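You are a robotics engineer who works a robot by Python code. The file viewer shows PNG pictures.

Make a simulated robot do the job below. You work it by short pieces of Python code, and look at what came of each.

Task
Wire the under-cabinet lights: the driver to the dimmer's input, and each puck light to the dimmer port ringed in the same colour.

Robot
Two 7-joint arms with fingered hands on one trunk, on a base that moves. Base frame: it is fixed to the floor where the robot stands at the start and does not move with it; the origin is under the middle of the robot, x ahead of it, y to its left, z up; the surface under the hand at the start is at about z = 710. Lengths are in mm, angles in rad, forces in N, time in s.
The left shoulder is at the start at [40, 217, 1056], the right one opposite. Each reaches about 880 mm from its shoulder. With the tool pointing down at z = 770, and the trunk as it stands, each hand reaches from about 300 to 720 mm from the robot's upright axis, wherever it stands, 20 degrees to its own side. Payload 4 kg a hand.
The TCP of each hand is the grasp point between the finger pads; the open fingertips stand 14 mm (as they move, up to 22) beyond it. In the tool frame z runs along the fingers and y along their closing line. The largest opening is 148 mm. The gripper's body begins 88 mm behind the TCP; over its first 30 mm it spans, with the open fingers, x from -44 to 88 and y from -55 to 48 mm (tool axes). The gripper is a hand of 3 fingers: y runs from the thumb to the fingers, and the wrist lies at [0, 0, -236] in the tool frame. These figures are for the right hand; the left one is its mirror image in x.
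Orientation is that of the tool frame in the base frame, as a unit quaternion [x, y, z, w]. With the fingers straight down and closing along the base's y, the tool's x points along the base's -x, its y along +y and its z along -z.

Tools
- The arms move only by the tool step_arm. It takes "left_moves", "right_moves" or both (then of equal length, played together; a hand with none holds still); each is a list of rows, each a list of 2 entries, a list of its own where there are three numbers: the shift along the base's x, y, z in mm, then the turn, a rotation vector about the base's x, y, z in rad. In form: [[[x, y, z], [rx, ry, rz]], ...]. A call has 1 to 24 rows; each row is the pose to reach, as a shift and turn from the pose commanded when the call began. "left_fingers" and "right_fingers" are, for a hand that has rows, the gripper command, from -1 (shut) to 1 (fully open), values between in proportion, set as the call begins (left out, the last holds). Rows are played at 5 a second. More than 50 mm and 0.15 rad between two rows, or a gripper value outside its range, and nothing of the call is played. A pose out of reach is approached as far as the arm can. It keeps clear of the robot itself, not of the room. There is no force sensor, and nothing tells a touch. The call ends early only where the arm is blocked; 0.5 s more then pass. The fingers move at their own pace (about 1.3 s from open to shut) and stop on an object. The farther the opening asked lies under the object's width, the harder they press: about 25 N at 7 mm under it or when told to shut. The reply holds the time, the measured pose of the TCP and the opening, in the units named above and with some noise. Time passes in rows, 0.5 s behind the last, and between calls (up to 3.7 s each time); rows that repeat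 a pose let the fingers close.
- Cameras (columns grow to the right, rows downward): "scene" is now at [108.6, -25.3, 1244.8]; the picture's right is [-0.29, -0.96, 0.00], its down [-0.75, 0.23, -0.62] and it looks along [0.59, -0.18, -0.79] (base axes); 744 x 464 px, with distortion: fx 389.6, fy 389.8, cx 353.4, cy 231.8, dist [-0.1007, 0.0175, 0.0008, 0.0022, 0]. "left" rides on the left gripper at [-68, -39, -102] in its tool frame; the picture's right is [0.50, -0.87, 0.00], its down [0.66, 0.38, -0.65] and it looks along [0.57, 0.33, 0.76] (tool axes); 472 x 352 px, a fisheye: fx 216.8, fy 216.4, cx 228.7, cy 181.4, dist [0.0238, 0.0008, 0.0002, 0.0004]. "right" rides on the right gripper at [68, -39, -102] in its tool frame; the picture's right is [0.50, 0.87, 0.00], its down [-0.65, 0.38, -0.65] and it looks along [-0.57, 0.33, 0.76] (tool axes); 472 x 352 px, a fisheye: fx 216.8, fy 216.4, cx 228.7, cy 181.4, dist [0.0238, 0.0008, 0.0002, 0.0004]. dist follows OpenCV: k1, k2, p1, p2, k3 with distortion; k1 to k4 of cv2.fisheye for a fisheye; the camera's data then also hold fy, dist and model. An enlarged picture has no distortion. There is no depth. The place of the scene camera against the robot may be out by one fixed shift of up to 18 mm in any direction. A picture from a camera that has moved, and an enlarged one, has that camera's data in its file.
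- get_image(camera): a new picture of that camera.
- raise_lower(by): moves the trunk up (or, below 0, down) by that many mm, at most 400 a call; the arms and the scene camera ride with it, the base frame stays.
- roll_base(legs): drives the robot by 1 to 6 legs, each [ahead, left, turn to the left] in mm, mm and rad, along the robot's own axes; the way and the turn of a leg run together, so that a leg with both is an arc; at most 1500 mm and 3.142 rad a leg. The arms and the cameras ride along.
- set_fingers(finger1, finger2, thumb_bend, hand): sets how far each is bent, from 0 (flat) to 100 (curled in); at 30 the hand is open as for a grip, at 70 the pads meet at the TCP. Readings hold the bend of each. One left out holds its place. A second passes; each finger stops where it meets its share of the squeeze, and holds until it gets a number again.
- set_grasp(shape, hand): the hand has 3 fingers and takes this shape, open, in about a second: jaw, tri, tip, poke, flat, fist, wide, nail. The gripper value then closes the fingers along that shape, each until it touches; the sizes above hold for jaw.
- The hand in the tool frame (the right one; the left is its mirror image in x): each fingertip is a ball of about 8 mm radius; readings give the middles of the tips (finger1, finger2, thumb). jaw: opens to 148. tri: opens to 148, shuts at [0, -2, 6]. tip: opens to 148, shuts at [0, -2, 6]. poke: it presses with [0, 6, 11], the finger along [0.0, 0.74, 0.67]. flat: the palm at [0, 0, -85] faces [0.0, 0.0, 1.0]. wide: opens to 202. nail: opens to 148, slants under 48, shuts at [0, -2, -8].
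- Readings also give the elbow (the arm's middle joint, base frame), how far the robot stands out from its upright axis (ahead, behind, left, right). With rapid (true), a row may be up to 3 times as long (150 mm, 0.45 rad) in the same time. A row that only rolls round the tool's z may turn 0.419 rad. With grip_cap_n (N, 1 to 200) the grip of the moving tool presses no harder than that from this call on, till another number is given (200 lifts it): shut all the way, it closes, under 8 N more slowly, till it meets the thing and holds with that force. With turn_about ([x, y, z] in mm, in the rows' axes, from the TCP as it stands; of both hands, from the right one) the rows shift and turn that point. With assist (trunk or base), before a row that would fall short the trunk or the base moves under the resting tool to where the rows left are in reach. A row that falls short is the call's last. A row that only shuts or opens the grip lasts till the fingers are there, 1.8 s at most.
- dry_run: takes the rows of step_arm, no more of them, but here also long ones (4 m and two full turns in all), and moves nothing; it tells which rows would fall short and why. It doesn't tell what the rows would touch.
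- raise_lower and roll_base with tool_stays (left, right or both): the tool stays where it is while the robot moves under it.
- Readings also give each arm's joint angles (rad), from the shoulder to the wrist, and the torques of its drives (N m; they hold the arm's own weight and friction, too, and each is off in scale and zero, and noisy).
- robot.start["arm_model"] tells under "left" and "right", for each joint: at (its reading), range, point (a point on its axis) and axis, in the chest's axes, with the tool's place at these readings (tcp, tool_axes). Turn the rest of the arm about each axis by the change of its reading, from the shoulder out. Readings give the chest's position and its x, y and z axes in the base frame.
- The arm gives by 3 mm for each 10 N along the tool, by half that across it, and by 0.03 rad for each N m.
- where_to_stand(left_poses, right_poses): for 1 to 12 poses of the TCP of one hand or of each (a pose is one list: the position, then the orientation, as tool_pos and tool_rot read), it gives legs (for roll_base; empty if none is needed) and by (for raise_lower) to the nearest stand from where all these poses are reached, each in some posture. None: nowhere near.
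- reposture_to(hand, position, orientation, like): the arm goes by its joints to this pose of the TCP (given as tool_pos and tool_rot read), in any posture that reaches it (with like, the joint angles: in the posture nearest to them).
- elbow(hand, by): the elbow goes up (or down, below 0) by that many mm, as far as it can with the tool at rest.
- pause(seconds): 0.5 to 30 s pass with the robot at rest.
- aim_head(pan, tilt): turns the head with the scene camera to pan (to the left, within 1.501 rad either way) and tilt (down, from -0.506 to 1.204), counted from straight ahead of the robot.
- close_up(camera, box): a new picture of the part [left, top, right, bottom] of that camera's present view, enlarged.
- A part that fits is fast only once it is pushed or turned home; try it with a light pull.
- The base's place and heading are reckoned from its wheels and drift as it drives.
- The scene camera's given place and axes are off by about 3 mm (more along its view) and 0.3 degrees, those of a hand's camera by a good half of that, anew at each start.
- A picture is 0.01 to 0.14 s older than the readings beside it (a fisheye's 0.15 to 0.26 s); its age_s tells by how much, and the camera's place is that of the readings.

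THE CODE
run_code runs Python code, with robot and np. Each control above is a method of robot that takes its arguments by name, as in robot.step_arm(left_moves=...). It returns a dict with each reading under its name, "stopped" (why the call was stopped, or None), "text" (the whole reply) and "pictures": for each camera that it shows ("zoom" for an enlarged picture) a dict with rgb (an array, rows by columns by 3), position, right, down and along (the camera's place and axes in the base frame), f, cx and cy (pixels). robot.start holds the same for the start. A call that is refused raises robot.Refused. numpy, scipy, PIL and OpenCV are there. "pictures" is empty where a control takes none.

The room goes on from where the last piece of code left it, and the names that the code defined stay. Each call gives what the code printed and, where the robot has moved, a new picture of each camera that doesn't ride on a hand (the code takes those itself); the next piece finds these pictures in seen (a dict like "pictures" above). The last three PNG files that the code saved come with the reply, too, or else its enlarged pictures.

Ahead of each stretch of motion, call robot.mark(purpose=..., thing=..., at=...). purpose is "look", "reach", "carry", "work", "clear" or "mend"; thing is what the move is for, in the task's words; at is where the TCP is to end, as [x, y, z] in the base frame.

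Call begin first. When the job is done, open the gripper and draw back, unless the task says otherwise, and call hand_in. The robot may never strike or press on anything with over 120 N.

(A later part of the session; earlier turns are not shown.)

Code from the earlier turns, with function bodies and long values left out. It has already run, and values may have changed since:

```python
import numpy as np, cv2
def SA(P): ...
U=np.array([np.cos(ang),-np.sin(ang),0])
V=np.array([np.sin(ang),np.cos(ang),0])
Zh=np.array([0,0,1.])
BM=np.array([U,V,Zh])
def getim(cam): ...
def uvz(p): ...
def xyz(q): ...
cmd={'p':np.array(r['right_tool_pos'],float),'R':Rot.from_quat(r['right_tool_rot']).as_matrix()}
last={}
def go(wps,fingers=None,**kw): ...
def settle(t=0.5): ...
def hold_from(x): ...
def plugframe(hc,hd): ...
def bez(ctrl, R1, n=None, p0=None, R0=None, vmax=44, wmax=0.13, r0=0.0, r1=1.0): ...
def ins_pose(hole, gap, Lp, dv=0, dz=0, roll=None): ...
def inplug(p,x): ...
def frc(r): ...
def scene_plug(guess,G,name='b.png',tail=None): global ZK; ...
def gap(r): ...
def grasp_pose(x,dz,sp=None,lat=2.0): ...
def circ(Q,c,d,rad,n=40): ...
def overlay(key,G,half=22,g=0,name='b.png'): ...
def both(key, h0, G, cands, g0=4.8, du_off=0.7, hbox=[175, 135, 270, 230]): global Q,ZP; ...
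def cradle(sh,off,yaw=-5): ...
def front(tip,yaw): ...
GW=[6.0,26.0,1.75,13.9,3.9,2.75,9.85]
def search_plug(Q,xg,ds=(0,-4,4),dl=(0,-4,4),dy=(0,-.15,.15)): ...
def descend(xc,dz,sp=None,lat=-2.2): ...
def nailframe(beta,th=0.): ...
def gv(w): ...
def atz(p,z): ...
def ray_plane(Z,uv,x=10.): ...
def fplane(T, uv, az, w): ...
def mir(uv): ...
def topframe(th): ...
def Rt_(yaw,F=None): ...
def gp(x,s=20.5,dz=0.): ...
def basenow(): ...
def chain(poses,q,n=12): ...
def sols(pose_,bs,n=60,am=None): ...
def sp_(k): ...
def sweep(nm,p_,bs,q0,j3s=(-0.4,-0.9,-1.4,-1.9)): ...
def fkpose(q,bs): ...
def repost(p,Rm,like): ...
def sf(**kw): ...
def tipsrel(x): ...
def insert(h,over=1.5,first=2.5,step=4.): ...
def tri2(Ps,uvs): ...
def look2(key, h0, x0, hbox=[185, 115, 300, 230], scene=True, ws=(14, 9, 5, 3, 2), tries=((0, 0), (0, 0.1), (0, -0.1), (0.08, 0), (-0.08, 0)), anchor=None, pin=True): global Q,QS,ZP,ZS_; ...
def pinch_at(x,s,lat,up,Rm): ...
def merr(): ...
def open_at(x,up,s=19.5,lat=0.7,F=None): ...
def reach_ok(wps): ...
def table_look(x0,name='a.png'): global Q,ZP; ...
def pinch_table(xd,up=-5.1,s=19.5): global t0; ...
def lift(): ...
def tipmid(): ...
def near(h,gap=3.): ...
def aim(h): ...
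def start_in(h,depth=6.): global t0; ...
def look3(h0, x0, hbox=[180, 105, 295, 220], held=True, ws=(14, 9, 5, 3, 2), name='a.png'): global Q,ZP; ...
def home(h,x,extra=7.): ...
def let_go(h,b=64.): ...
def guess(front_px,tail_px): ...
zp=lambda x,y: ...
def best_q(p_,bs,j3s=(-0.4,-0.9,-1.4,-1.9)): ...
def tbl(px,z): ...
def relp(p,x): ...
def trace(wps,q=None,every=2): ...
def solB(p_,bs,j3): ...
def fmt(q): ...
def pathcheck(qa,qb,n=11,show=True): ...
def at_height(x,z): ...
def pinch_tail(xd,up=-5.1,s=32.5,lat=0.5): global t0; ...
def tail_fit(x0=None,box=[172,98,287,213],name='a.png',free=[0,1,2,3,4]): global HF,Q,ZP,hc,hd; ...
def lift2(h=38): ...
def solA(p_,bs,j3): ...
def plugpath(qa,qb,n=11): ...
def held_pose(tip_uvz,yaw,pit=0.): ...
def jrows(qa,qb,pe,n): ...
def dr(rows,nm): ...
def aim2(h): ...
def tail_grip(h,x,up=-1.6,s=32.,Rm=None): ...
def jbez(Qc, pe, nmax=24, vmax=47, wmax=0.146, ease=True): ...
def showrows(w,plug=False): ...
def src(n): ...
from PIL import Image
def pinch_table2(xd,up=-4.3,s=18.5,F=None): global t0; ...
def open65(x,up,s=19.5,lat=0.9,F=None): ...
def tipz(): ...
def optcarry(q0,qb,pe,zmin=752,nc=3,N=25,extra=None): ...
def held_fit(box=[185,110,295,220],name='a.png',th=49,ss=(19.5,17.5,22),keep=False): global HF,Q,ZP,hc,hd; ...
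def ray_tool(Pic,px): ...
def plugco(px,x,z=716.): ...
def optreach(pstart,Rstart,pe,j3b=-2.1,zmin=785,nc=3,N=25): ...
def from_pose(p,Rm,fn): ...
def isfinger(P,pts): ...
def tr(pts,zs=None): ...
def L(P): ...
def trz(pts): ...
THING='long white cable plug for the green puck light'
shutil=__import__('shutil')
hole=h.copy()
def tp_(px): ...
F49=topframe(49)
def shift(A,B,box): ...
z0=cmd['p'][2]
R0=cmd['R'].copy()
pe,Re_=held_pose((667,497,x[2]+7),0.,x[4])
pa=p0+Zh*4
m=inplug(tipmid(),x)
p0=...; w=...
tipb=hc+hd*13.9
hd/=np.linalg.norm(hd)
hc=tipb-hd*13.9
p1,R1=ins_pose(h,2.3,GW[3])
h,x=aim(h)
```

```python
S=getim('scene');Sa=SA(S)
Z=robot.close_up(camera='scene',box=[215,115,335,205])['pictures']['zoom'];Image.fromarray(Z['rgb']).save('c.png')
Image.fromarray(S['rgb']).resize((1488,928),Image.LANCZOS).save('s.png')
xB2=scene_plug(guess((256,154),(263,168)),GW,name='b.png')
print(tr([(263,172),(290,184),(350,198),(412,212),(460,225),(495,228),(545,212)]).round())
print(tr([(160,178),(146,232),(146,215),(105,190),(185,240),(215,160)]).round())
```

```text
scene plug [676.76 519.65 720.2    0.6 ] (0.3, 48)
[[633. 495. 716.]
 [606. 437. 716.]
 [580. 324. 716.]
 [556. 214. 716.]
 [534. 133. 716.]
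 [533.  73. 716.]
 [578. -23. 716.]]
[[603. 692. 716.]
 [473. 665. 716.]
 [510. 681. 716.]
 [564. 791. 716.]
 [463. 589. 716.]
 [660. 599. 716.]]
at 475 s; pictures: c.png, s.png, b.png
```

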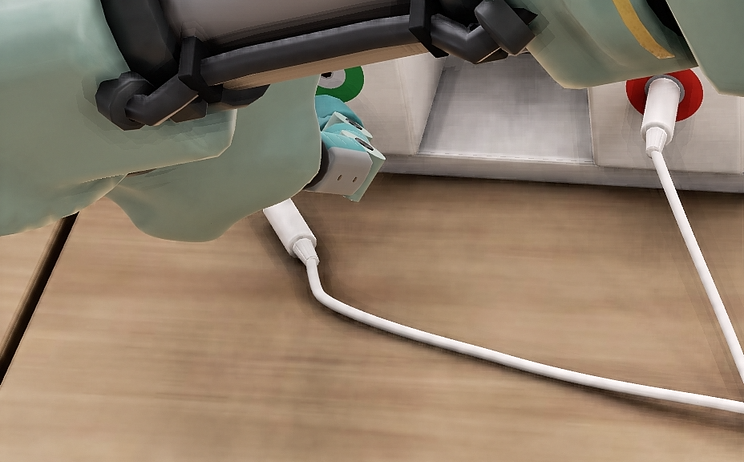

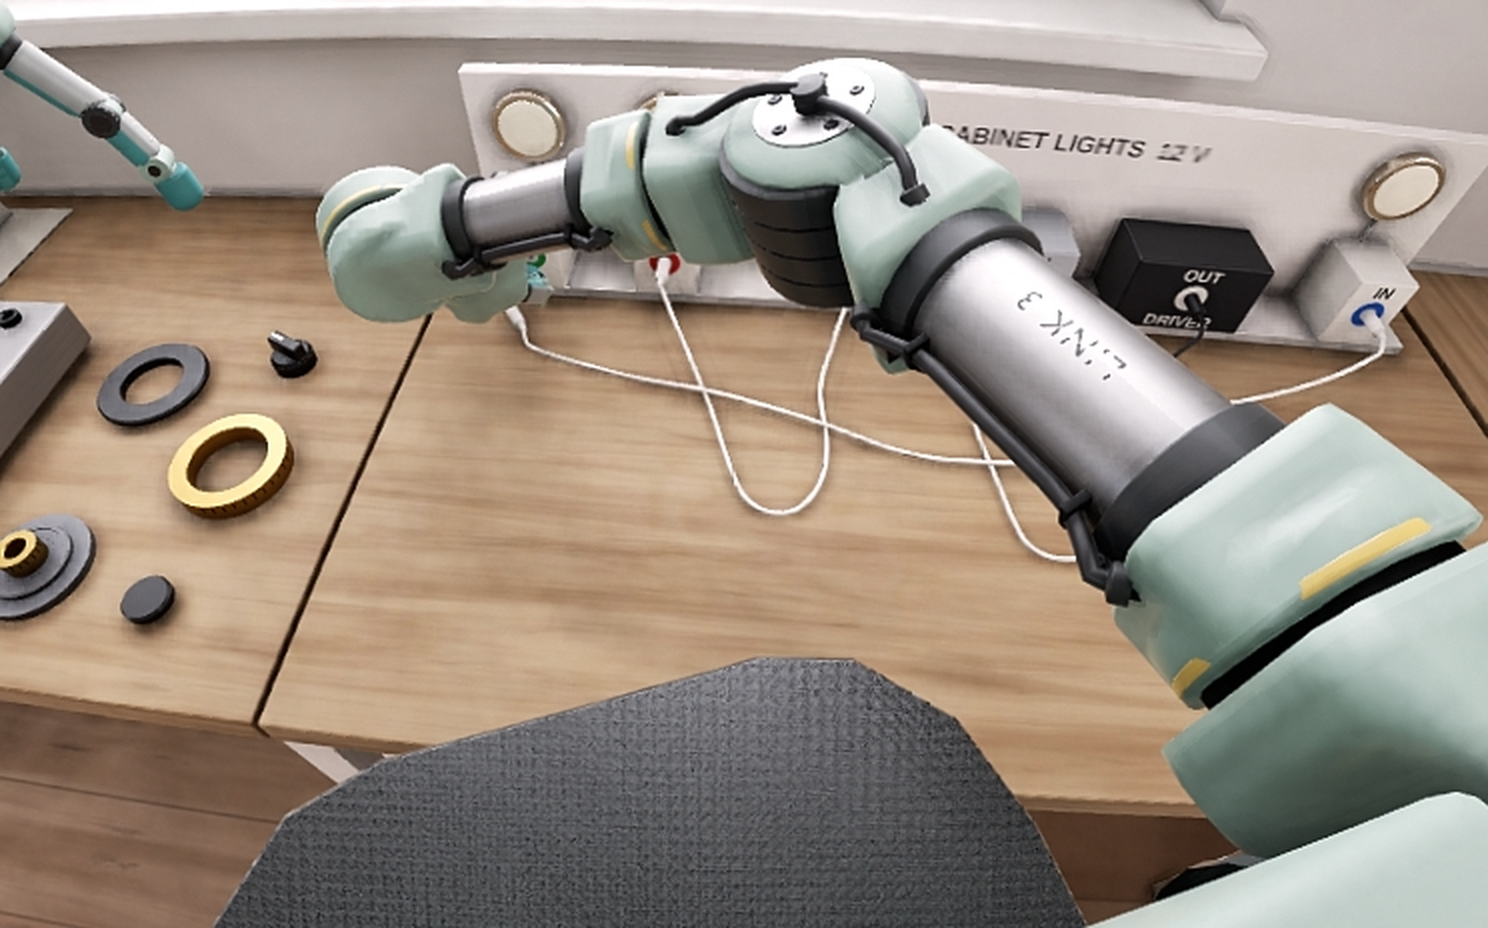

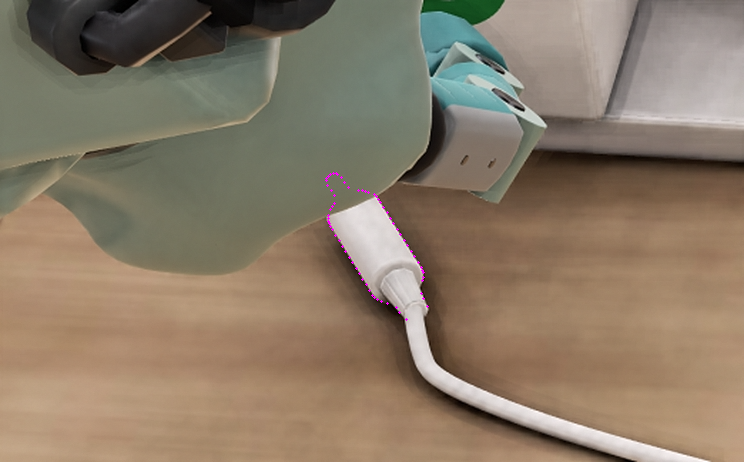

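```python
xg=np.r_[xB2[0]+0.2,xB2[1]-3.0,718.0,xB2[3],0,GW]
ph,Rg=open65(xg,9.5,s=19.,F=F49)
pm=ph-U*24+Zh*40-V*8
w=bez([cmd['p']-U*22+Zh*2,pm],Rg,r0=0.1);reach_ok(w+[(ph,Rg)]+[(ph-Zh*14,Rg)])
robot.mark(purpose='mend',thing=THING,at=[float(v) for v in ph])
r=go(w)
r=sf(finger1=65.,finger2=65.,thumb_bend=60)
assert last['right_fingertips'][2][1]>-32
r=go(bez([ph+Zh*18-U*4,ph],Rg,vmax=22));r=settle()
xd=table_look(xg);print(tipz())
```

```text
t 477.4 stopped None | tcp uvz [637.7  498.85 778.7 ] meas-cmd [-0.23 -0.59  0.75] rot err mrad [-3.09 -0.38 -0.61]
  bend [70.0, 70.0, 40.0] w 55.6 tips [[5.7, 2.7, 7.1], [-6.4, 2.8, 6.4], [0.1, -67.4, 6.2]]
  q [1.599, 0.264, -1.951, 1.538, 0.962, -1.094, -1.323] tq [29.74, 0.1, 6.25, -0.58, -0.44, -0.05, 0.08] elbow [ 474.9   136.18 1036.2 ] chest z 1034.5
t 478.3 stopped None | tcp uvz [637.9  498.61 778.6 ] meas-cmd [-0.03 -0.83  0.65] rot err mrad [-3.09 -0.38 -0.61]
  bend [65.0, 65.0, 60.0] w 23.4 tips [[14.6, 8.2, 6.1], [-14.3, 7.8, 5.8], [0.7, -26.7, 6.0]]
  q [1.599, 0.265, -1.95, 1.538, 0.962, -1.093, -1.323] tq [29.66, -0.03, 6.55, -1.17, -0.27, -0.17, 0.17] elbow [ 474.9   136.18 1036.2 ] chest z 1034.5
t 479.7 stopped None | tcp uvz [662.9  507.46 737.9 ] meas-cmd [ 0.97  0.02 -0.05] rot err mrad [-3.09 -0.38 -0.61]
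  bend [65.0, 65.0, 60.0] w 23.5 tips [[14.6, 8.2, 6.1], [-14.3, 7.8, 5.8], [0.7, -26.7, 6.0]]
  q [1.515, 0.218, -1.96, 1.36, 0.895, -0.967, -1.405] tq [29.96, 0.12, 6.01, -1.24, -0.48, -0.13, 0.08] elbow [ 466.77  154.03 1003.6 ] chest z 1034.6
t 480.2 stopped None | tcp uvz [662.72 507.39 737.8 ] meas-cmd [ 0.79 -0.05 -0.15] rot err mrad [-3.09 -0.38 -0.61]
  bend [65.0, 65.0, 60.0] w 23.5 tips [[14.6, 8.2, 6.1], [-14.3, 7.8, 5.8], [0.7, -26.7, 6.0]]
  q [1.515, 0.22, -1.96, 1.361, 0.895, -0.967, -1.405] tq [30.42, 0.65, 6.11, -0.53, -0.33, -0.12, 0.15] elbow [ 468.81  152.7  1004.8 ] chest z 1034.5
plug [675.26 515.99 719.01   0.62] change [-1.71 -0.66  1.01  0.02] 0.18 75
  f1 [-16.85 -13.81   8.74]
  f2 [-16.29  15.08   9.24]
  th [ 6.22 -0.33 35.15]
[727.7, 728.1]
at 480 s; pictures: scene, a.png
```

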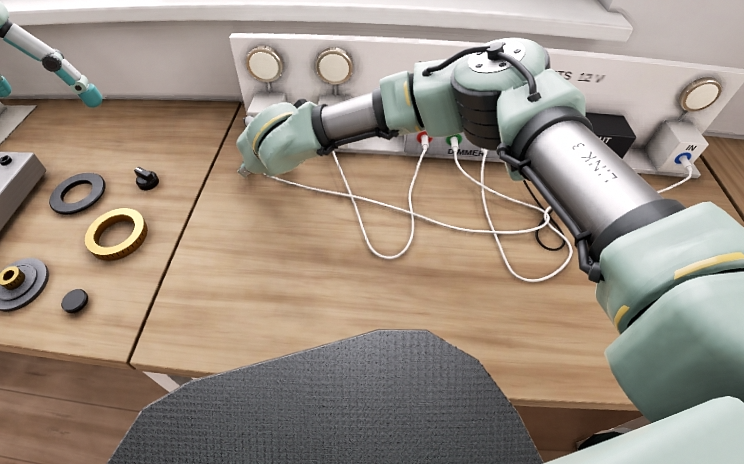

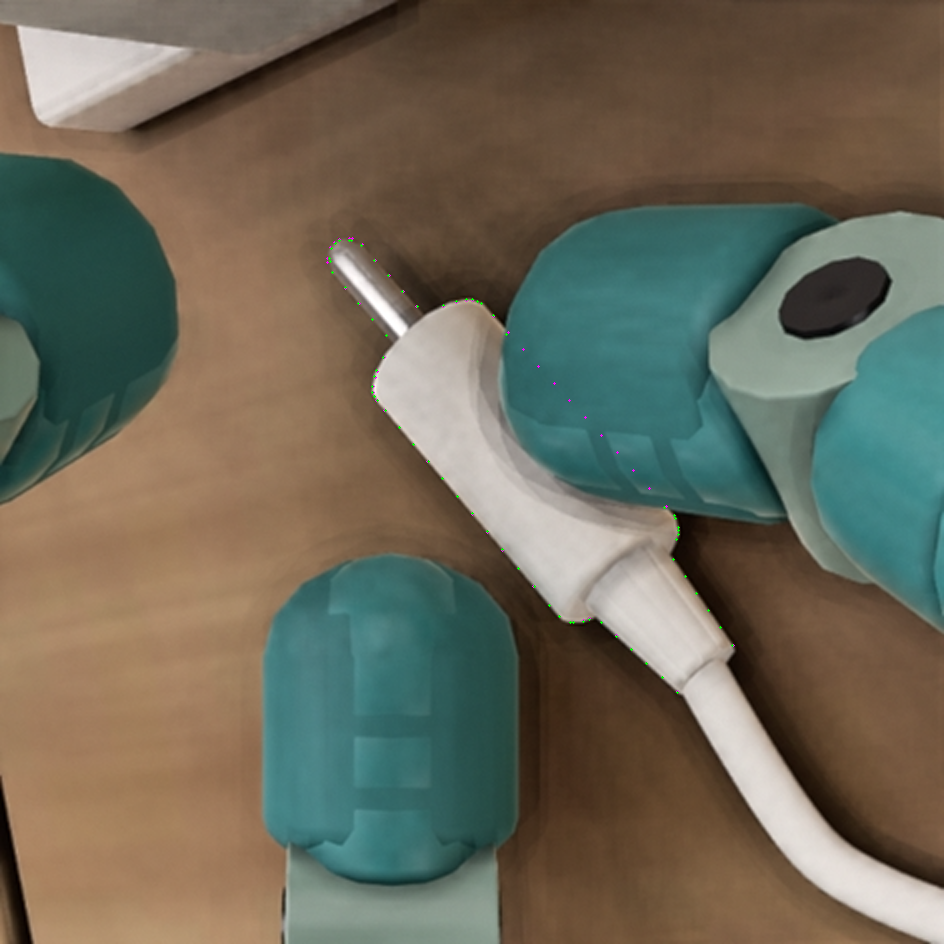

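```python
t0=np.array(last['right_joint torques']);e_h=merr()
p2,R2=open65(xd,0,s=18.5,lat=1.0,F=F49);p2[2]=cmd['p'][2]-12.1
r=go([(p2,R2,3.2)]);print('F',frc(r),tipz())
x=xd.copy();x[:3]=uvz(xyz(xd[:3])+e_h-merr())
r=sf(finger1=72,finger2=72);r=settle();print('F',frc(r),tipz())
hc,hd=hold_from(x);YAWP=-0.02
x=held_fit();print(x[:5]);tipsrel(x)
print('plug z measured',x[2]+merr()[2])
```

```text
t 481.7 stopped None | tcp uvz [661.14 506.22 727.4 ] meas-cmd [ 0.4  -0.66  1.55] rot err mrad [-3.95 -1.55 -2.24]
  bend [65.0, 65.0, 60.0] w 22.4 tips [[14.7, 7.5, 6.3], [-14.3, 7.8, 5.8], [0.7, -26.7, 6.0]]
  q [1.496, 0.223, -1.963, 1.353, 0.869, -0.942, -1.415] tq [27.29, -0.31, 4.91, -0.76, -0.11, 0.05, 0.13] elbow [467.64 149.43 995.  ] chest z 1034.6
F [ 3.24  3.39 -5.74] [717.7, 717.7]
t 482.6 stopped None | tcp uvz [660.23 506.6  729.  ] meas-cmd [-0.51 -0.27  3.15] rot err mrad [-4.98 -2.11  0.32]
  bend [67.0, 66.0, 60.0] w 20.0 tips [[11.8, 7.4, 7.2], [-11.2, 5.5, 7.2], [0.3, -26.2, 6.2]]
  q [1.496, 0.223, -1.963, 1.354, 0.867, -0.942, -1.415] tq [27.78, 0.7, 5.17, -0.73, -0.03, 0.08, 0.17] elbow [467.64 149.43 995.  ] chest z 1035.6
t 483.1 stopped None | tcp uvz [660.23 506.6  729.  ] meas-cmd [-0.51 -0.27  3.15] rot err mrad [-4.98 -2.11  0.32]
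  bend [67.0, 66.0, 60.0] w 20.0 tips [[11.8, 7.4, 7.2], [-11.2, 5.5, 7.2], [0.3, -26.2, 6.2]]
  q [1.496, 0.223, -1.963, 1.354, 0.869, -0.942, -1.415] tq [27.26, 0.17, 4.62, -0.73, -0.04, -0.03, 0.13] elbow [467.64 149.43 995.  ] chest z 1035.6
F [ 2.88  2.49 -5.69] [718.8, 720.1]
  cand 127 mid [-18.75   1.46  -0.26] dir [ 1.    0.   -0.02] tip [  1.61 -14.79  32.01] (0.19, 62)
  cand 127 mid [-18.75   1.46  -0.26] dir [ 1.    0.   -0.02] tip [  1.61 -14.79  32.01] (0.19, 62)
  cand 127 mid [-18.75   1.46  -0.26] dir [ 1.    0.   -0.02] tip [  1.61 -14.79  32.01] (0.19, 62)
[677.97 517.1  716.22   0.62  -0.02]
  f1 [-19.42 -10.04  -0.98]
  f2 [-18.09  12.96   0.47]
  th [ 1.52  1.37 25.36]
plug z measured 719.3768660903794
at 483 s; pictures: scene, a.png
```

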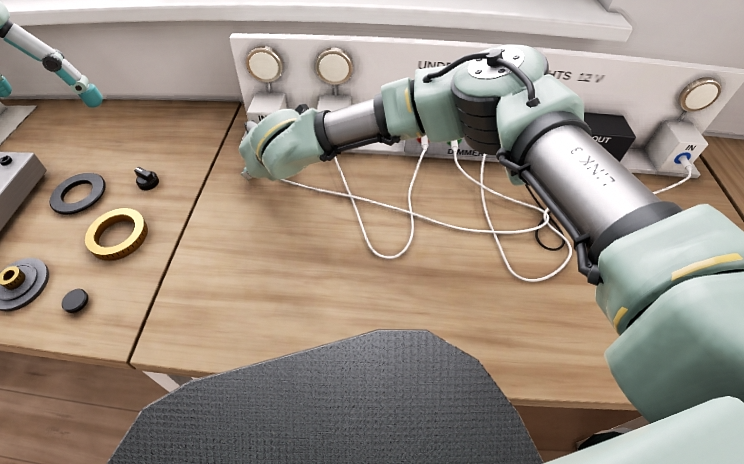

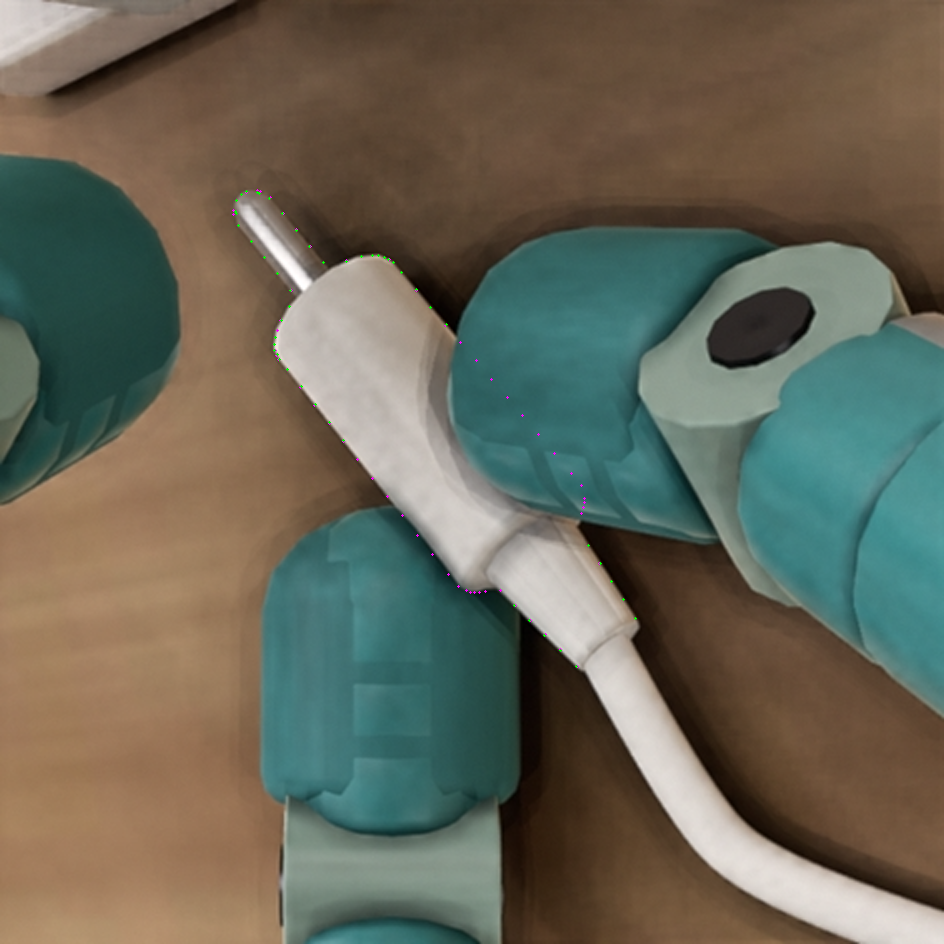

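```python
R0=cmd['R'].copy();p0=cmd['p'].copy();pit=x[4]
pe,Re_=held_pose((580,655,730),1.05,pit)
pa=p0+Zh*4;pb_=p0+Zh*10-U*2
w=[(pa,R0),(pb_,R0)]+bez([pb_+Zh*5-U*45+V*20,pe],Re_,p0=pb_,R0=R0,vmax=20,wmax=0.08);showrows(w,True);reach_ok(w)
robot.mark(purpose='mend',thing=THING,at=[float(v) for v in pe])
r=go(w);r=settle()
x=held_fit();print(x[:5]);tipsrel(x);print(tipz())
S=getim('scene');Image.fromarray(S['rgb']).resize((1488,928),Image.LANCZOS).save('s.png')
```

```text
[[668, 498, 720], [656, 517, 721], [679, 519, 746]] [689. 525. 720.]
   [[666, 498, 726], [654, 517, 727], [677, 519, 752]] [687. 525. 726.]
   [[661, 500, 726], [648, 520, 728], [671, 522, 752]] [681. 528. 727.]
   [[649, 509, 727], [635, 528, 729], [658, 531, 753]] [668. 538. 728.]
   [[635, 522, 728], [620, 540, 730], [643, 545, 754]] [653. 552. 729.]
   [[622, 537, 729], [607, 554, 730], [629, 560, 755]] [639. 568. 729.]
   [[611, 553, 729], [595, 569, 731], [617, 576, 755]] [626. 584. 730.]
   [[600, 569, 730], [583, 585, 731], [605, 593, 756]] [613. 602. 730.]
   [[590, 586, 730], [572, 601, 731], [594, 610, 756]] [602. 619. 730.]
   [[581, 604, 730], [562, 617, 731], [583, 628, 756]] [591. 637. 730.]
   [[575, 616, 730], [555, 629, 731], [576, 640, 756]] [583. 650. 730.]
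   [[572, 621, 730], [553, 634, 731], [573, 645, 756]] [580. 655. 730.]
t 486.0 stopped None | tcp uvz [562.66 626.7  739.5 ] meas-cmd [ 1.03  0.18 -0.34] rot err mrad [ 3.3   3.01 -3.54]
  bend [66.0, 65.0, 60.0] w 21.5 tips [[11.1, 8.4, 7.2], [-12.8, 9.0, 8.3], [0.3, -26.2, 6.2]]
  q [1.531, 0.031, -2.018, 1.274, 0.922, -0.627, -1.756] tq [29.43, -0.28, 6.14, -1.83, -0.36, 0.4, 0.17] elbow [ 445.44  217.88 1014.4 ] chest z 1039.6
t 486.5 stopped None | tcp uvz [561.49 626.66 739.2 ] meas-cmd [-0.14  0.15 -0.64] rot err mrad [ 3.3   3.01 -3.54]
  bend [66.0, 65.0, 60.0] w 21.5 tips [[11.1, 8.4, 7.2], [-12.8, 9.0, 8.3], [0.3, -26.2, 6.2]]
  q [1.531, 0.03, -2.018, 1.272, 0.922, -0.627, -1.756] tq [30.16, -0.37, 5.85, -1.38, -0.33, 0.25, 0.17] elbow [ 446.8   216.92 1010.9 ] chest z 1039.6
  cand 103 mid [-19.26   2.14   1.16] dir [ 0.99  0.06 -0.12] tip [-0.56 -8.93 35.94] (0.28, 60)
  cand 103 mid [-19.26   2.14   1.16] dir [ 0.99  0.06 -0.12] tip [-0.56 -8.93 35.94] (0.28, 60)
  cand 94 mid [-18.97   2.37   0.85] dir [ 0.99  0.06 -0.12] tip [-0.39 -9.01 35.55] (0.34, 60)
[571.45 643.02 724.69   1.1   -0.12]
  f1 [-20.22  -9.78   1.64]
  f2 [-18.3   14.06   0.69]
  th [-1.13 -0.23 30.95]
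[728.1, 727.0]
at 487 s; pictures: scene, a.png, s.png
```

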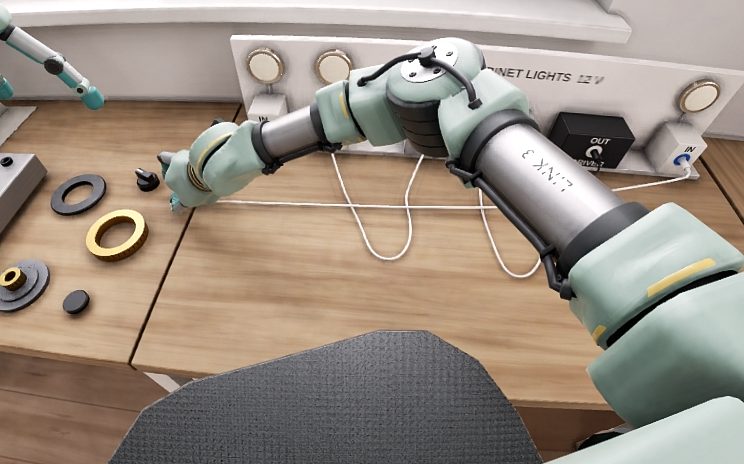

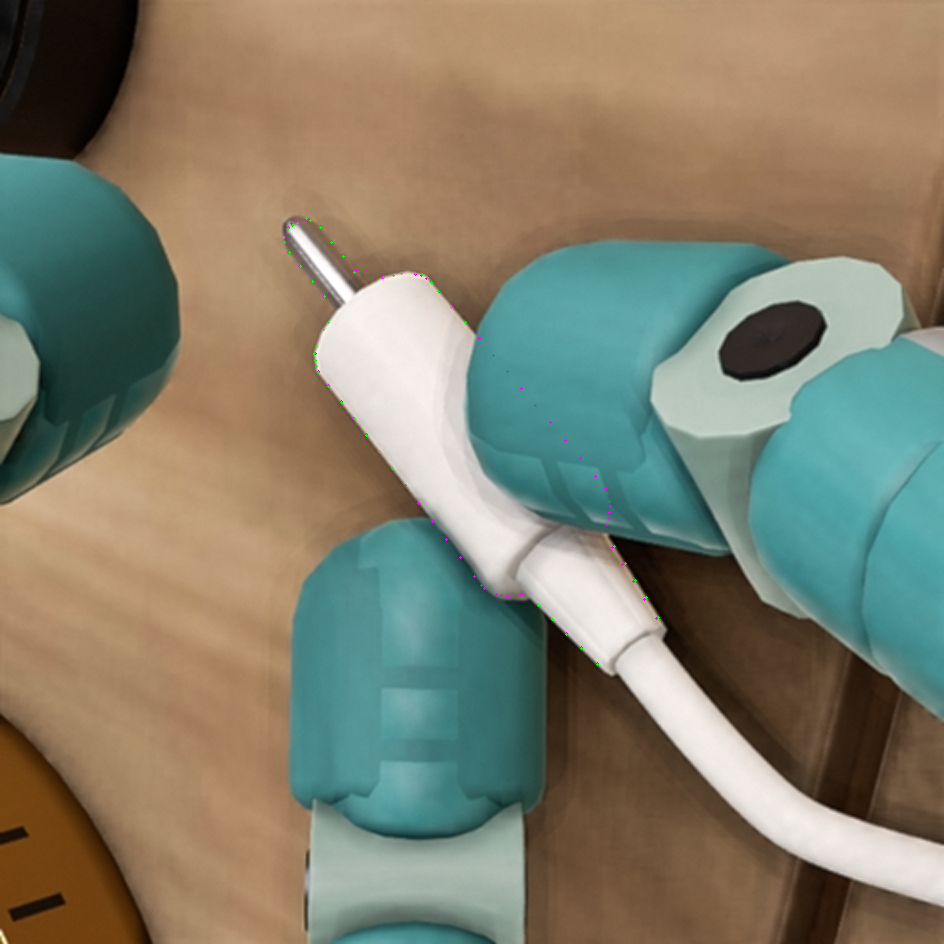

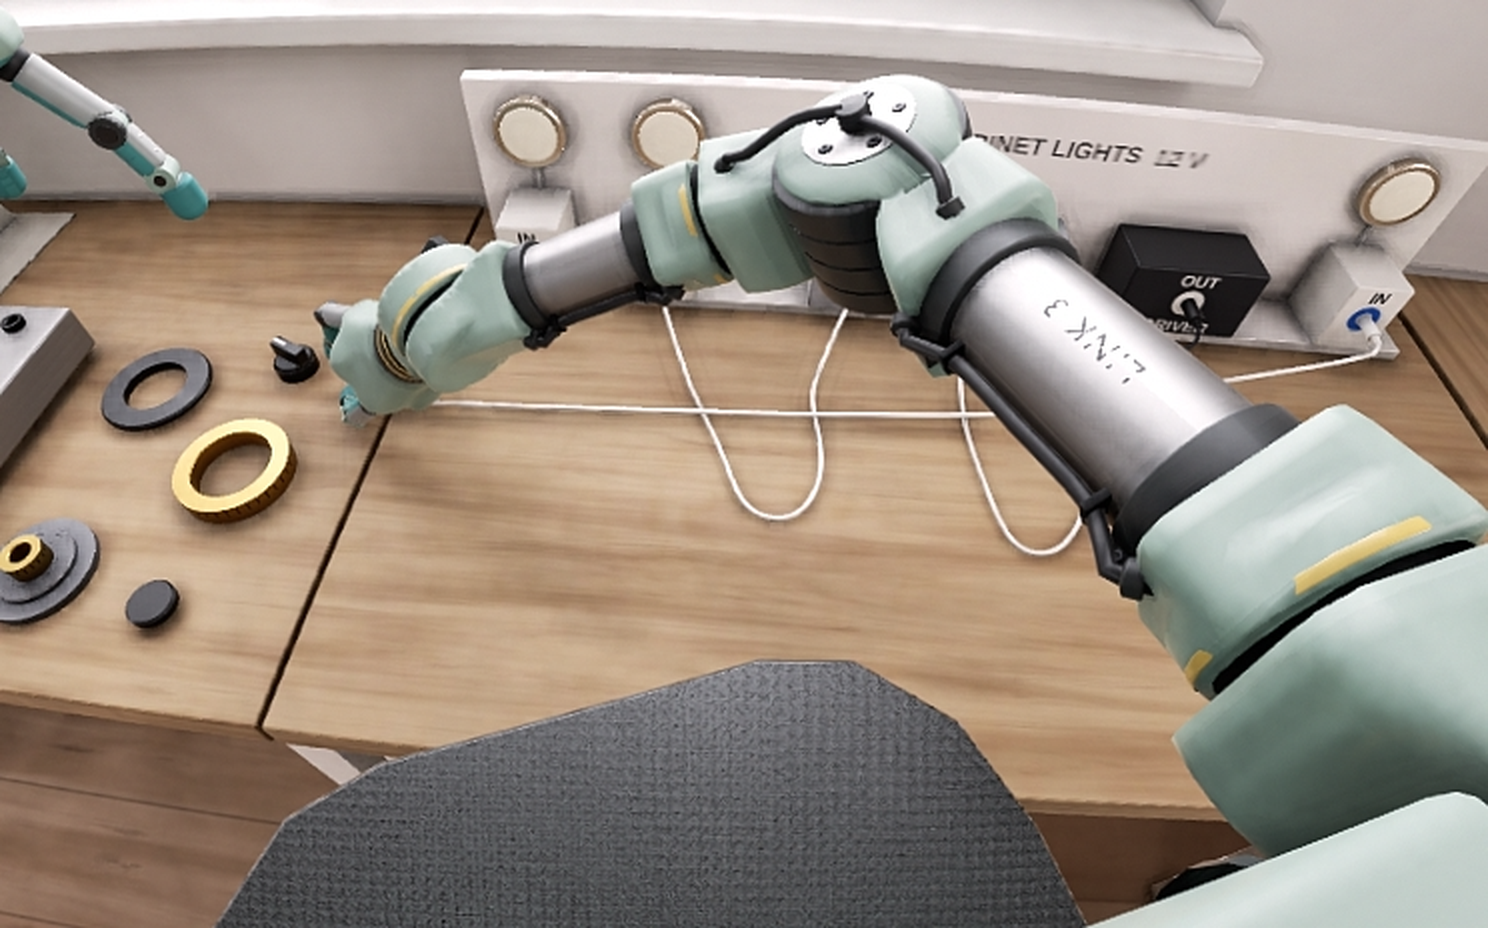

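```python
xt=np.r_[652,497,718.5,0,0,GW]
pe,Re_=open65(xt,10.5,s=22,F=F49)
w=bez([cmd['p']+U*8-V*70,pe-U*25+V*10,pe],Re_,vmax=20,wmax=0.1,r1=0.85);showrows(w,True);reach_ok(w)
robot.mark(purpose='carry',thing=THING,at=[float(v) for v in pe])
r=go(w);r=settle()
x=held_fit();print(x[:5]);tipsrel(x);print(tipz())
S=getim('scene');Image.fromarray(S['rgb']).resize((1488,928),Image.LANCZOS).save('s.png')
P=getim('right');Image.fromarray(P['rgb']).resize((1416,1056),Image.LANCZOS).save('b.png')
```

```text
[[571, 617, 729], [551, 630, 728], [574, 641, 756]] [579. 651. 723.]
   [[572, 607, 729], [553, 622, 728], [576, 632, 756]] [582. 641. 723.]
   [[574, 595, 729], [556, 611, 728], [580, 619, 756]] [587. 628. 723.]
   [[576, 583, 729], [560, 601, 728], [585, 606, 756]] [592. 614. 723.]
   [[578, 571, 729], [564, 591, 728], [589, 593, 755]] [597. 601. 723.]
   [[582, 560, 729], [569, 580, 728], [594, 581, 755]] [603. 588. 723.]
   [[585, 549, 729], [575, 570, 727], [600, 568, 755]] [609. 574. 723.]
   [[589, 538, 729], [581, 560, 727], [606, 556, 755]] [616. 561. 723.]
   [[594, 528, 729], [588, 551, 727], [612, 544, 755]] [623. 548. 723.]
   [[599, 518, 729], [595, 541, 727], [619, 532, 755]] [630. 535. 723.]
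   [[606, 508, 728], [604, 532, 727], [626, 521, 755]] [637. 523. 723.]
   [[612, 500, 728], [613, 524, 727], [634, 511, 755]] [645. 512. 723.]
   [[621, 492, 728], [622, 516, 727], [643, 503, 755]] [654. 504. 723.]
   [[628, 488, 728], [629, 512, 727], [650, 499, 755]] [661. 500. 723.]
   [[631, 487, 728], [632, 511, 727], [653, 498, 755]] [664. 498. 723.]
t 490.1 stopped None | tcp uvz [632.81 499.47 740.2 ] meas-cmd [1.42 1.57 0.75] rot err mrad [-3.    0.18  0.29]
  bend [66.0, 65.0, 60.0] w 21.6 tips [[11.1, 8.4, 7.2], [-12.8, 9.0, 8.3], [0.3, -26.2, 6.2]]
  q [1.477, -0.021, -1.913, 1.225, 1.223, -1.663, -0.761] tq [29.75, 0.6, 5.33, -1.02, -0.42, -0.44, 0.12] elbow [436.67 235.16 993.6 ] chest z 1037.1
t 490.6 stopped None | tcp uvz [633.02 499.23 740.4 ] meas-cmd [1.62 1.33 0.95] rot err mrad [-0.    1.36  0.42]
  bend [66.0, 65.0, 60.0] w 21.6 tips [[11.1, 8.4, 7.2], [-12.8, 9.0, 8.3], [0.3, -26.2, 6.2]]
  q [1.478, -0.019, -1.913, 1.225, 1.223, -1.663, -0.761] tq [30.32, -0.07, 5.75, -0.7, -0.5, -0.59, 0.14] elbow [437.02 234.55 993.3 ] chest z 1037.1
  cand 97 mid [-19.26   2.58   0.62] dir [ 0.99  0.01 -0.13] tip [ 1.31 -9.12 35.75] (0.29, 57)
  cand 97 mid [-19.26   2.57   0.63] dir [ 0.99  0.01 -0.13] tip [ 1.31 -9.12 35.76] (0.29, 57)
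  cand 97 mid [-19.26   2.58   0.62] dir [ 0.99  0.01 -0.13] tip [ 1.31 -9.12 35.76] (0.29, 57)
[650.58 496.41 724.68   0.01  -0.13]
  f1 [-19.7   -9.36   1.15]
  f2 [-18.81  14.53   0.08]
  th [-1.29  1.16 30.57]
[729.3, 728.2]
at 491 s; pictures: scene, a.png, s.png, b.png
```

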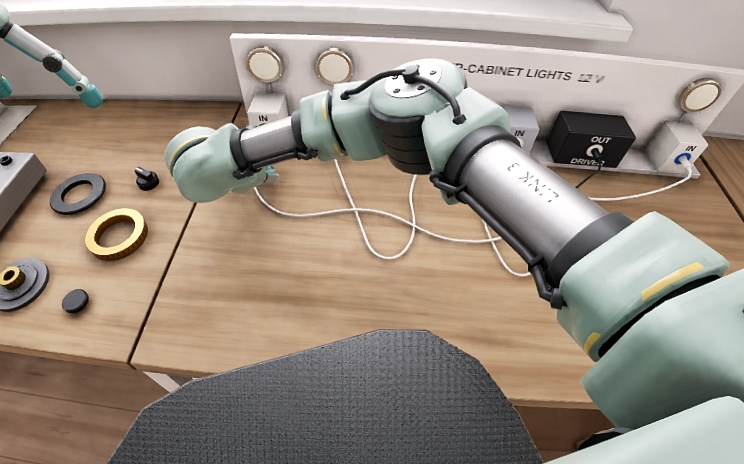

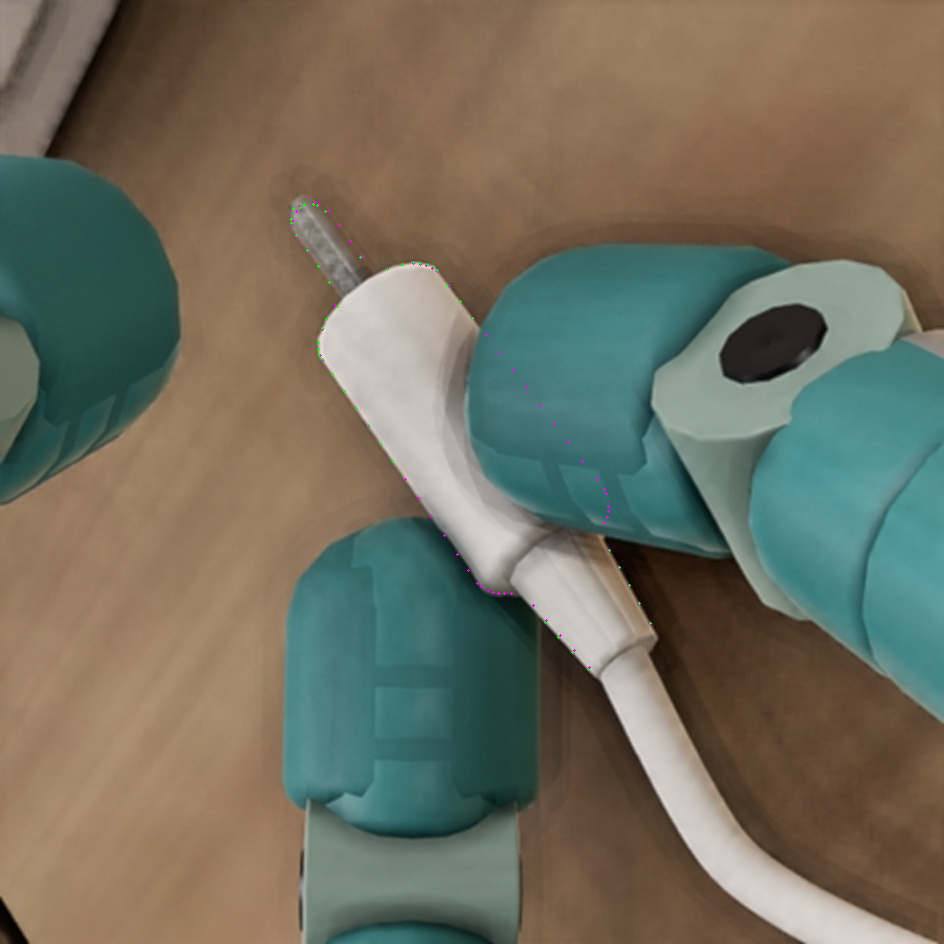

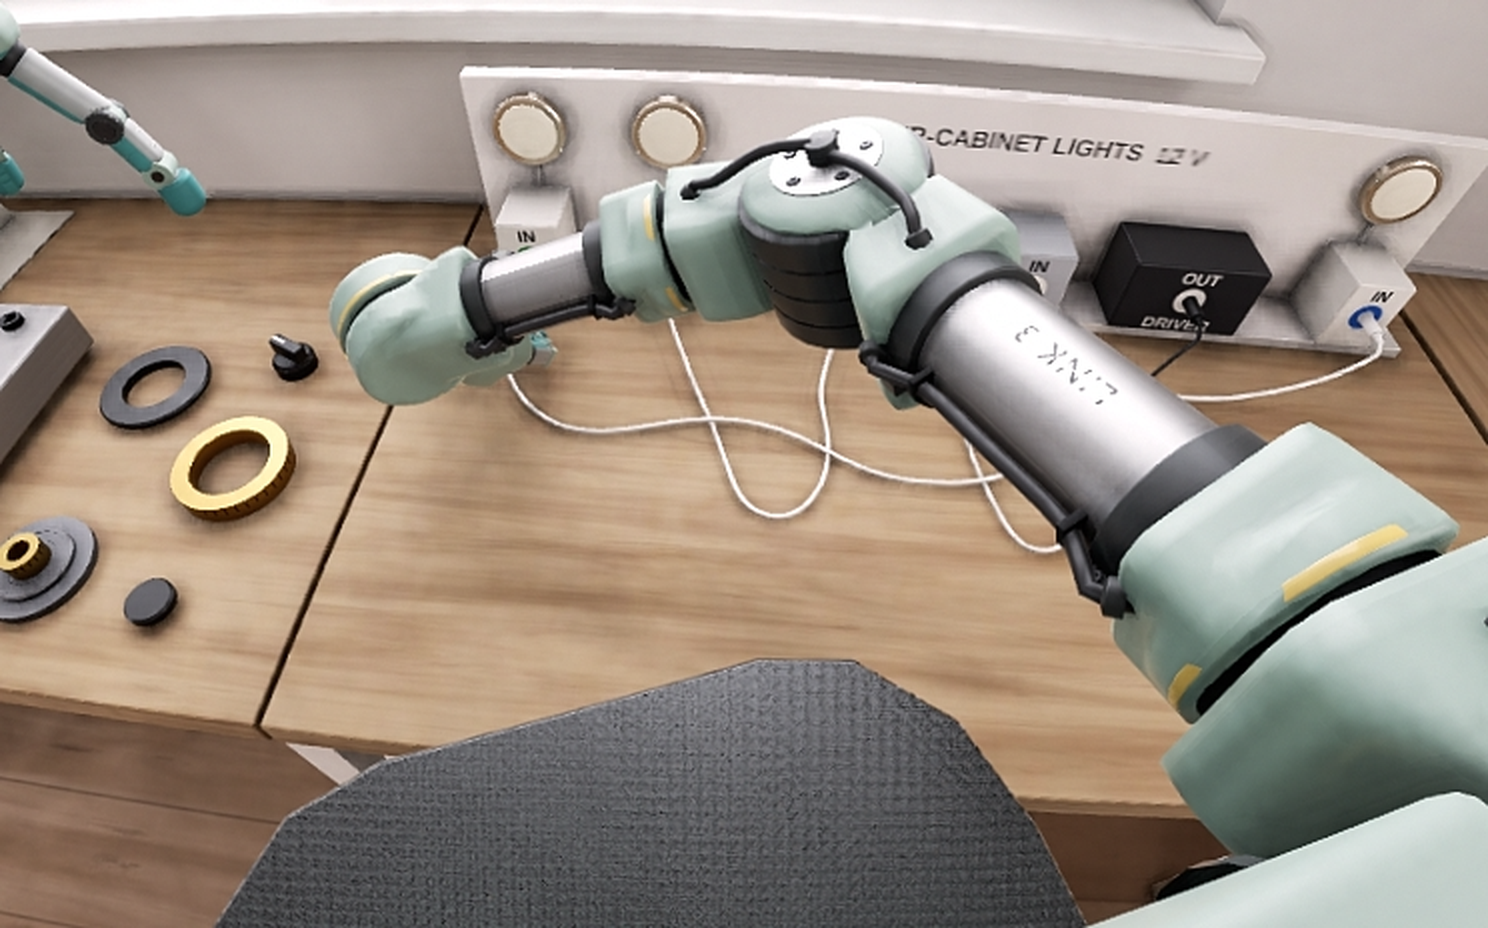

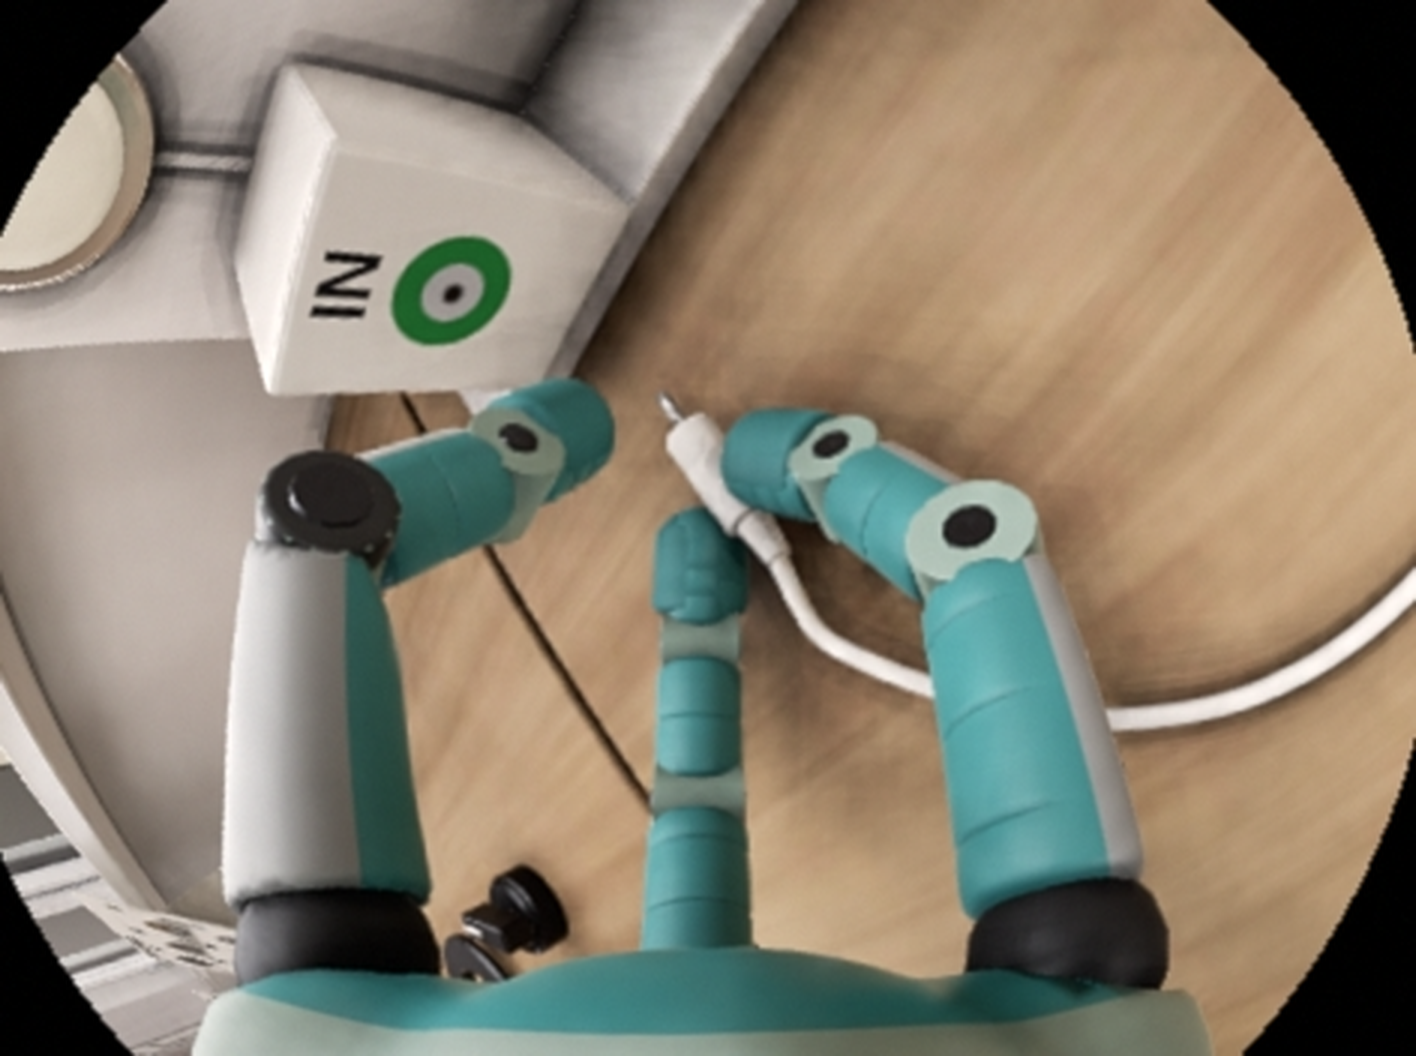

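```python
t0=np.array(last['right_joint torques'])
robot.mark(purpose='mend',thing=THING,at=[float(v) for v in cmd['p']-Zh*12])
r=go([(cmd['p']-Zh*12.5,cmd['R'],4.2)]);print('F',frc(r),tipz())
r=sf(finger1=65.,finger2=65.,thumb_bend=38);print('F',frc(r),tipz())
x=np.r_[650.5,496.4,719.3-merr()[2],0,0,GW]
xd=table_look(x)
```

```text
t 491.7 stopped None | tcp uvz [631.79 499.6  729.4 ] meas-cmd [0.39 1.7  2.45] rot err mrad [-1.16  1.14  2.95]
  bend [67.0, 66.0, 60.0] w 20.6 tips [[10.0, 6.8, 7.4], [-12.9, 7.2, 8.7], [0.3, -26.2, 6.2]]
  q [1.457, -0.024, -1.92, 1.211, 1.201, -1.649, -0.757] tq [26.02, -0.22, 4.45, -1.01, -0.28, -0.05, 0.14] elbow [433.14 237.51 983.9 ] chest z 1036.0
F [ 3.83  2.21 -5.86] [719.4, 718.2]
t 492.8 stopped None | tcp uvz [632.35 497.13 730.8 ] meas-cmd [ 0.95 -0.77  3.85] rot err mrad [-3.19 -1.88  2.01]
  bend [66.0, 65.0, 41.0] w 62.6 tips [[11.4, 7.6, 8.1], [-13.4, 7.2, 9.2], [0.1, -68.1, 6.4]]
  q [1.459, -0.024, -1.92, 1.213, 1.203, -1.651, -0.759] tq [26.71, -0.69, 4.42, -0.54, 0.03, 0.36, 0.23] elbow [433.14 237.51 983.9 ] chest z 1036.0
F [ 3.05  3.2  -7.25] [719.8, 719.3]
plug [651.69 494.91 714.69  -0.09] change [ 1.19 -1.49 -0.75 -0.09] 0.18 67
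  f1 [-18.33 -10.1    1.2 ]
  f2 [-19.47  14.7    0.78]
  th [28.84  5.51 59.45]
at 493 s; pictures: scene, a.png
```

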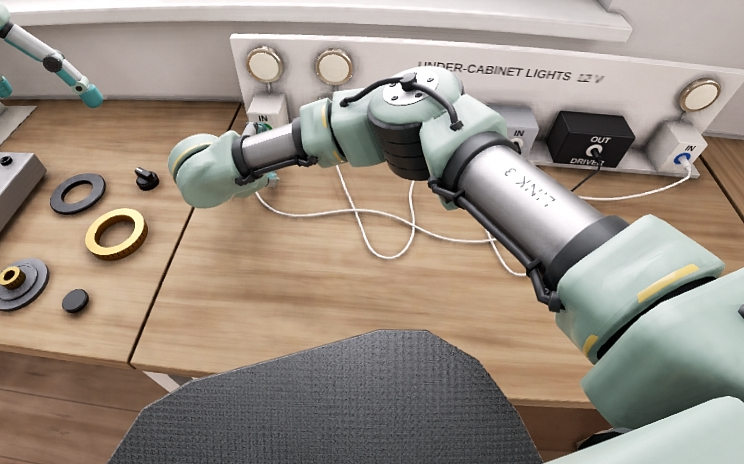

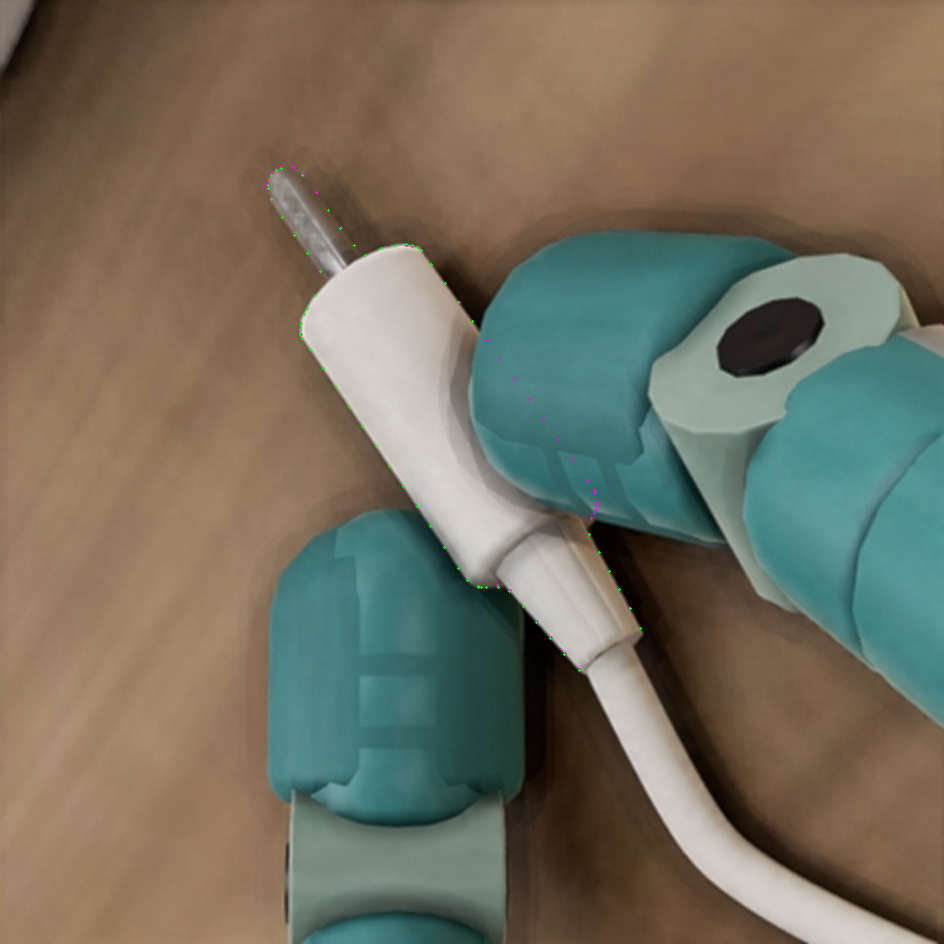

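```python
r=go([(cmd['p']+Zh*0.8,cmd['R'])])
r=sf(finger1=72,finger2=72);print('F',frc(r),tipz())
p0=cmd['p'].copy()
robot.mark(purpose='carry',thing=THING,at=[float(v) for v in hole-U*30])
r=go([(p0+Zh*4,cmd['R']),(p0+Zh*9,cmd['R'])]);r=settle()
hc,hd=hold_from(np.r_[xd[0]+1,xd[1],xd[2]+9,xd[3:]]);YAWP=0.05
x=held_fit();print(x[:5]);tipsrel(x);print(tipz())
```

```text
t 493.9 stopped None | tcp uvz [632.42 497.49 729.3 ] meas-cmd [ 1.03 -0.41  1.55] rot err mrad [-3.55 -0.64 -1.2 ]
  bend [67.0, 65.0, 41.0] w 62.1 tips [[9.7, 7.5, 7.1], [-13.7, 7.7, 8.7], [0.1, -68.1, 6.4]]
  q [1.457, -0.023, -1.92, 1.213, 1.203, -1.651, -0.759] tq [26.86, -0.92, 4.94, 0.12, -0.05, 0.3, 0.19] elbow [434.54 234.3  986.4 ] chest z 1036.0
t 495.1 stopped None | tcp uvz [631.98 499.14 729.3 ] meas-cmd [0.58 1.24 1.55] rot err mrad [-2.66  2.16  2.26]
  bend [68.0, 67.0, 41.0] w 59.7 tips [[10.3, 5.9, 7.2], [-12.2, 4.5, 7.1], [0.1, -68.1, 6.4]]
  q [1.456, -0.024, -1.92, 1.211, 1.201, -1.648, -0.759] tq [30.13, -0.15, 5.19, -0.65, -0.54, -0.47, 0.17] elbow [436.63 234.18 986.5 ] chest z 1037.8
F [ 1.09  0.76 -1.11] [720.1, 721.2]
t 496.2 stopped None | tcp uvz [631.33 497.26 736.5 ] meas-cmd [-0.07 -0.64 -0.25] rot err mrad [-2.66  2.16  2.26]
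  bend [68.0, 67.0, 41.0] w 59.8 tips [[10.3, 5.9, 7.2], [-12.2, 4.5, 7.1], [0.1, -68.1, 6.4]]
  q [1.47, -0.017, -1.913, 1.229, 1.215, -1.663, -0.756] tq [30.63, -0.01, 5.25, -0.39, -0.43, -0.61, 0.12] elbow [440.39 231.27 991.5 ] chest z 1037.8
t 496.7 stopped None | tcp uvz [631.44 497.52 736.9 ] meas-cmd [ 0.04 -0.38  0.15] rot err mrad [-2.66  2.16  2.26]
  bend [68.0, 67.0, 41.0] w 59.8 tips [[10.3, 5.9, 7.2], [-12.2, 4.5, 7.1], [0.1, -68.1, 6.4]]
  q [1.471, -0.017, -1.913, 1.229, 1.216, -1.663, -0.757] tq [29.72, -0.72, 5.48, -0.93, -0.46, -0.48, 0.13] elbow [435.59 234.62 989.3 ] chest z 1037.8
  cand 111 mid [-17.96   2.18  -0.25] dir [ 1.   -0.05  0.01] tip [  2.74 -16.07  30.68] (0.24, 60)
  cand 111 mid [-17.96   2.18  -0.25] dir [ 1.   -0.05  0.01] tip [  2.74 -16.07  30.68] (0.24, 60)
  cand 98 mid [-17.4    3.03  -1.56] dir [ 1.    0.   -0.06] tip [  2.07 -15.06  31.06] (0.29, 58)
[651.21 495.82 728.58  -0.05   0.01]
  f1 [-17.85  -9.08  -0.81]
  f2 [-18.06  13.44   0.32]
  th [30.2   3.38 55.02]
[727.7, 728.8]
at 497 s; pictures: scene, a.png
```

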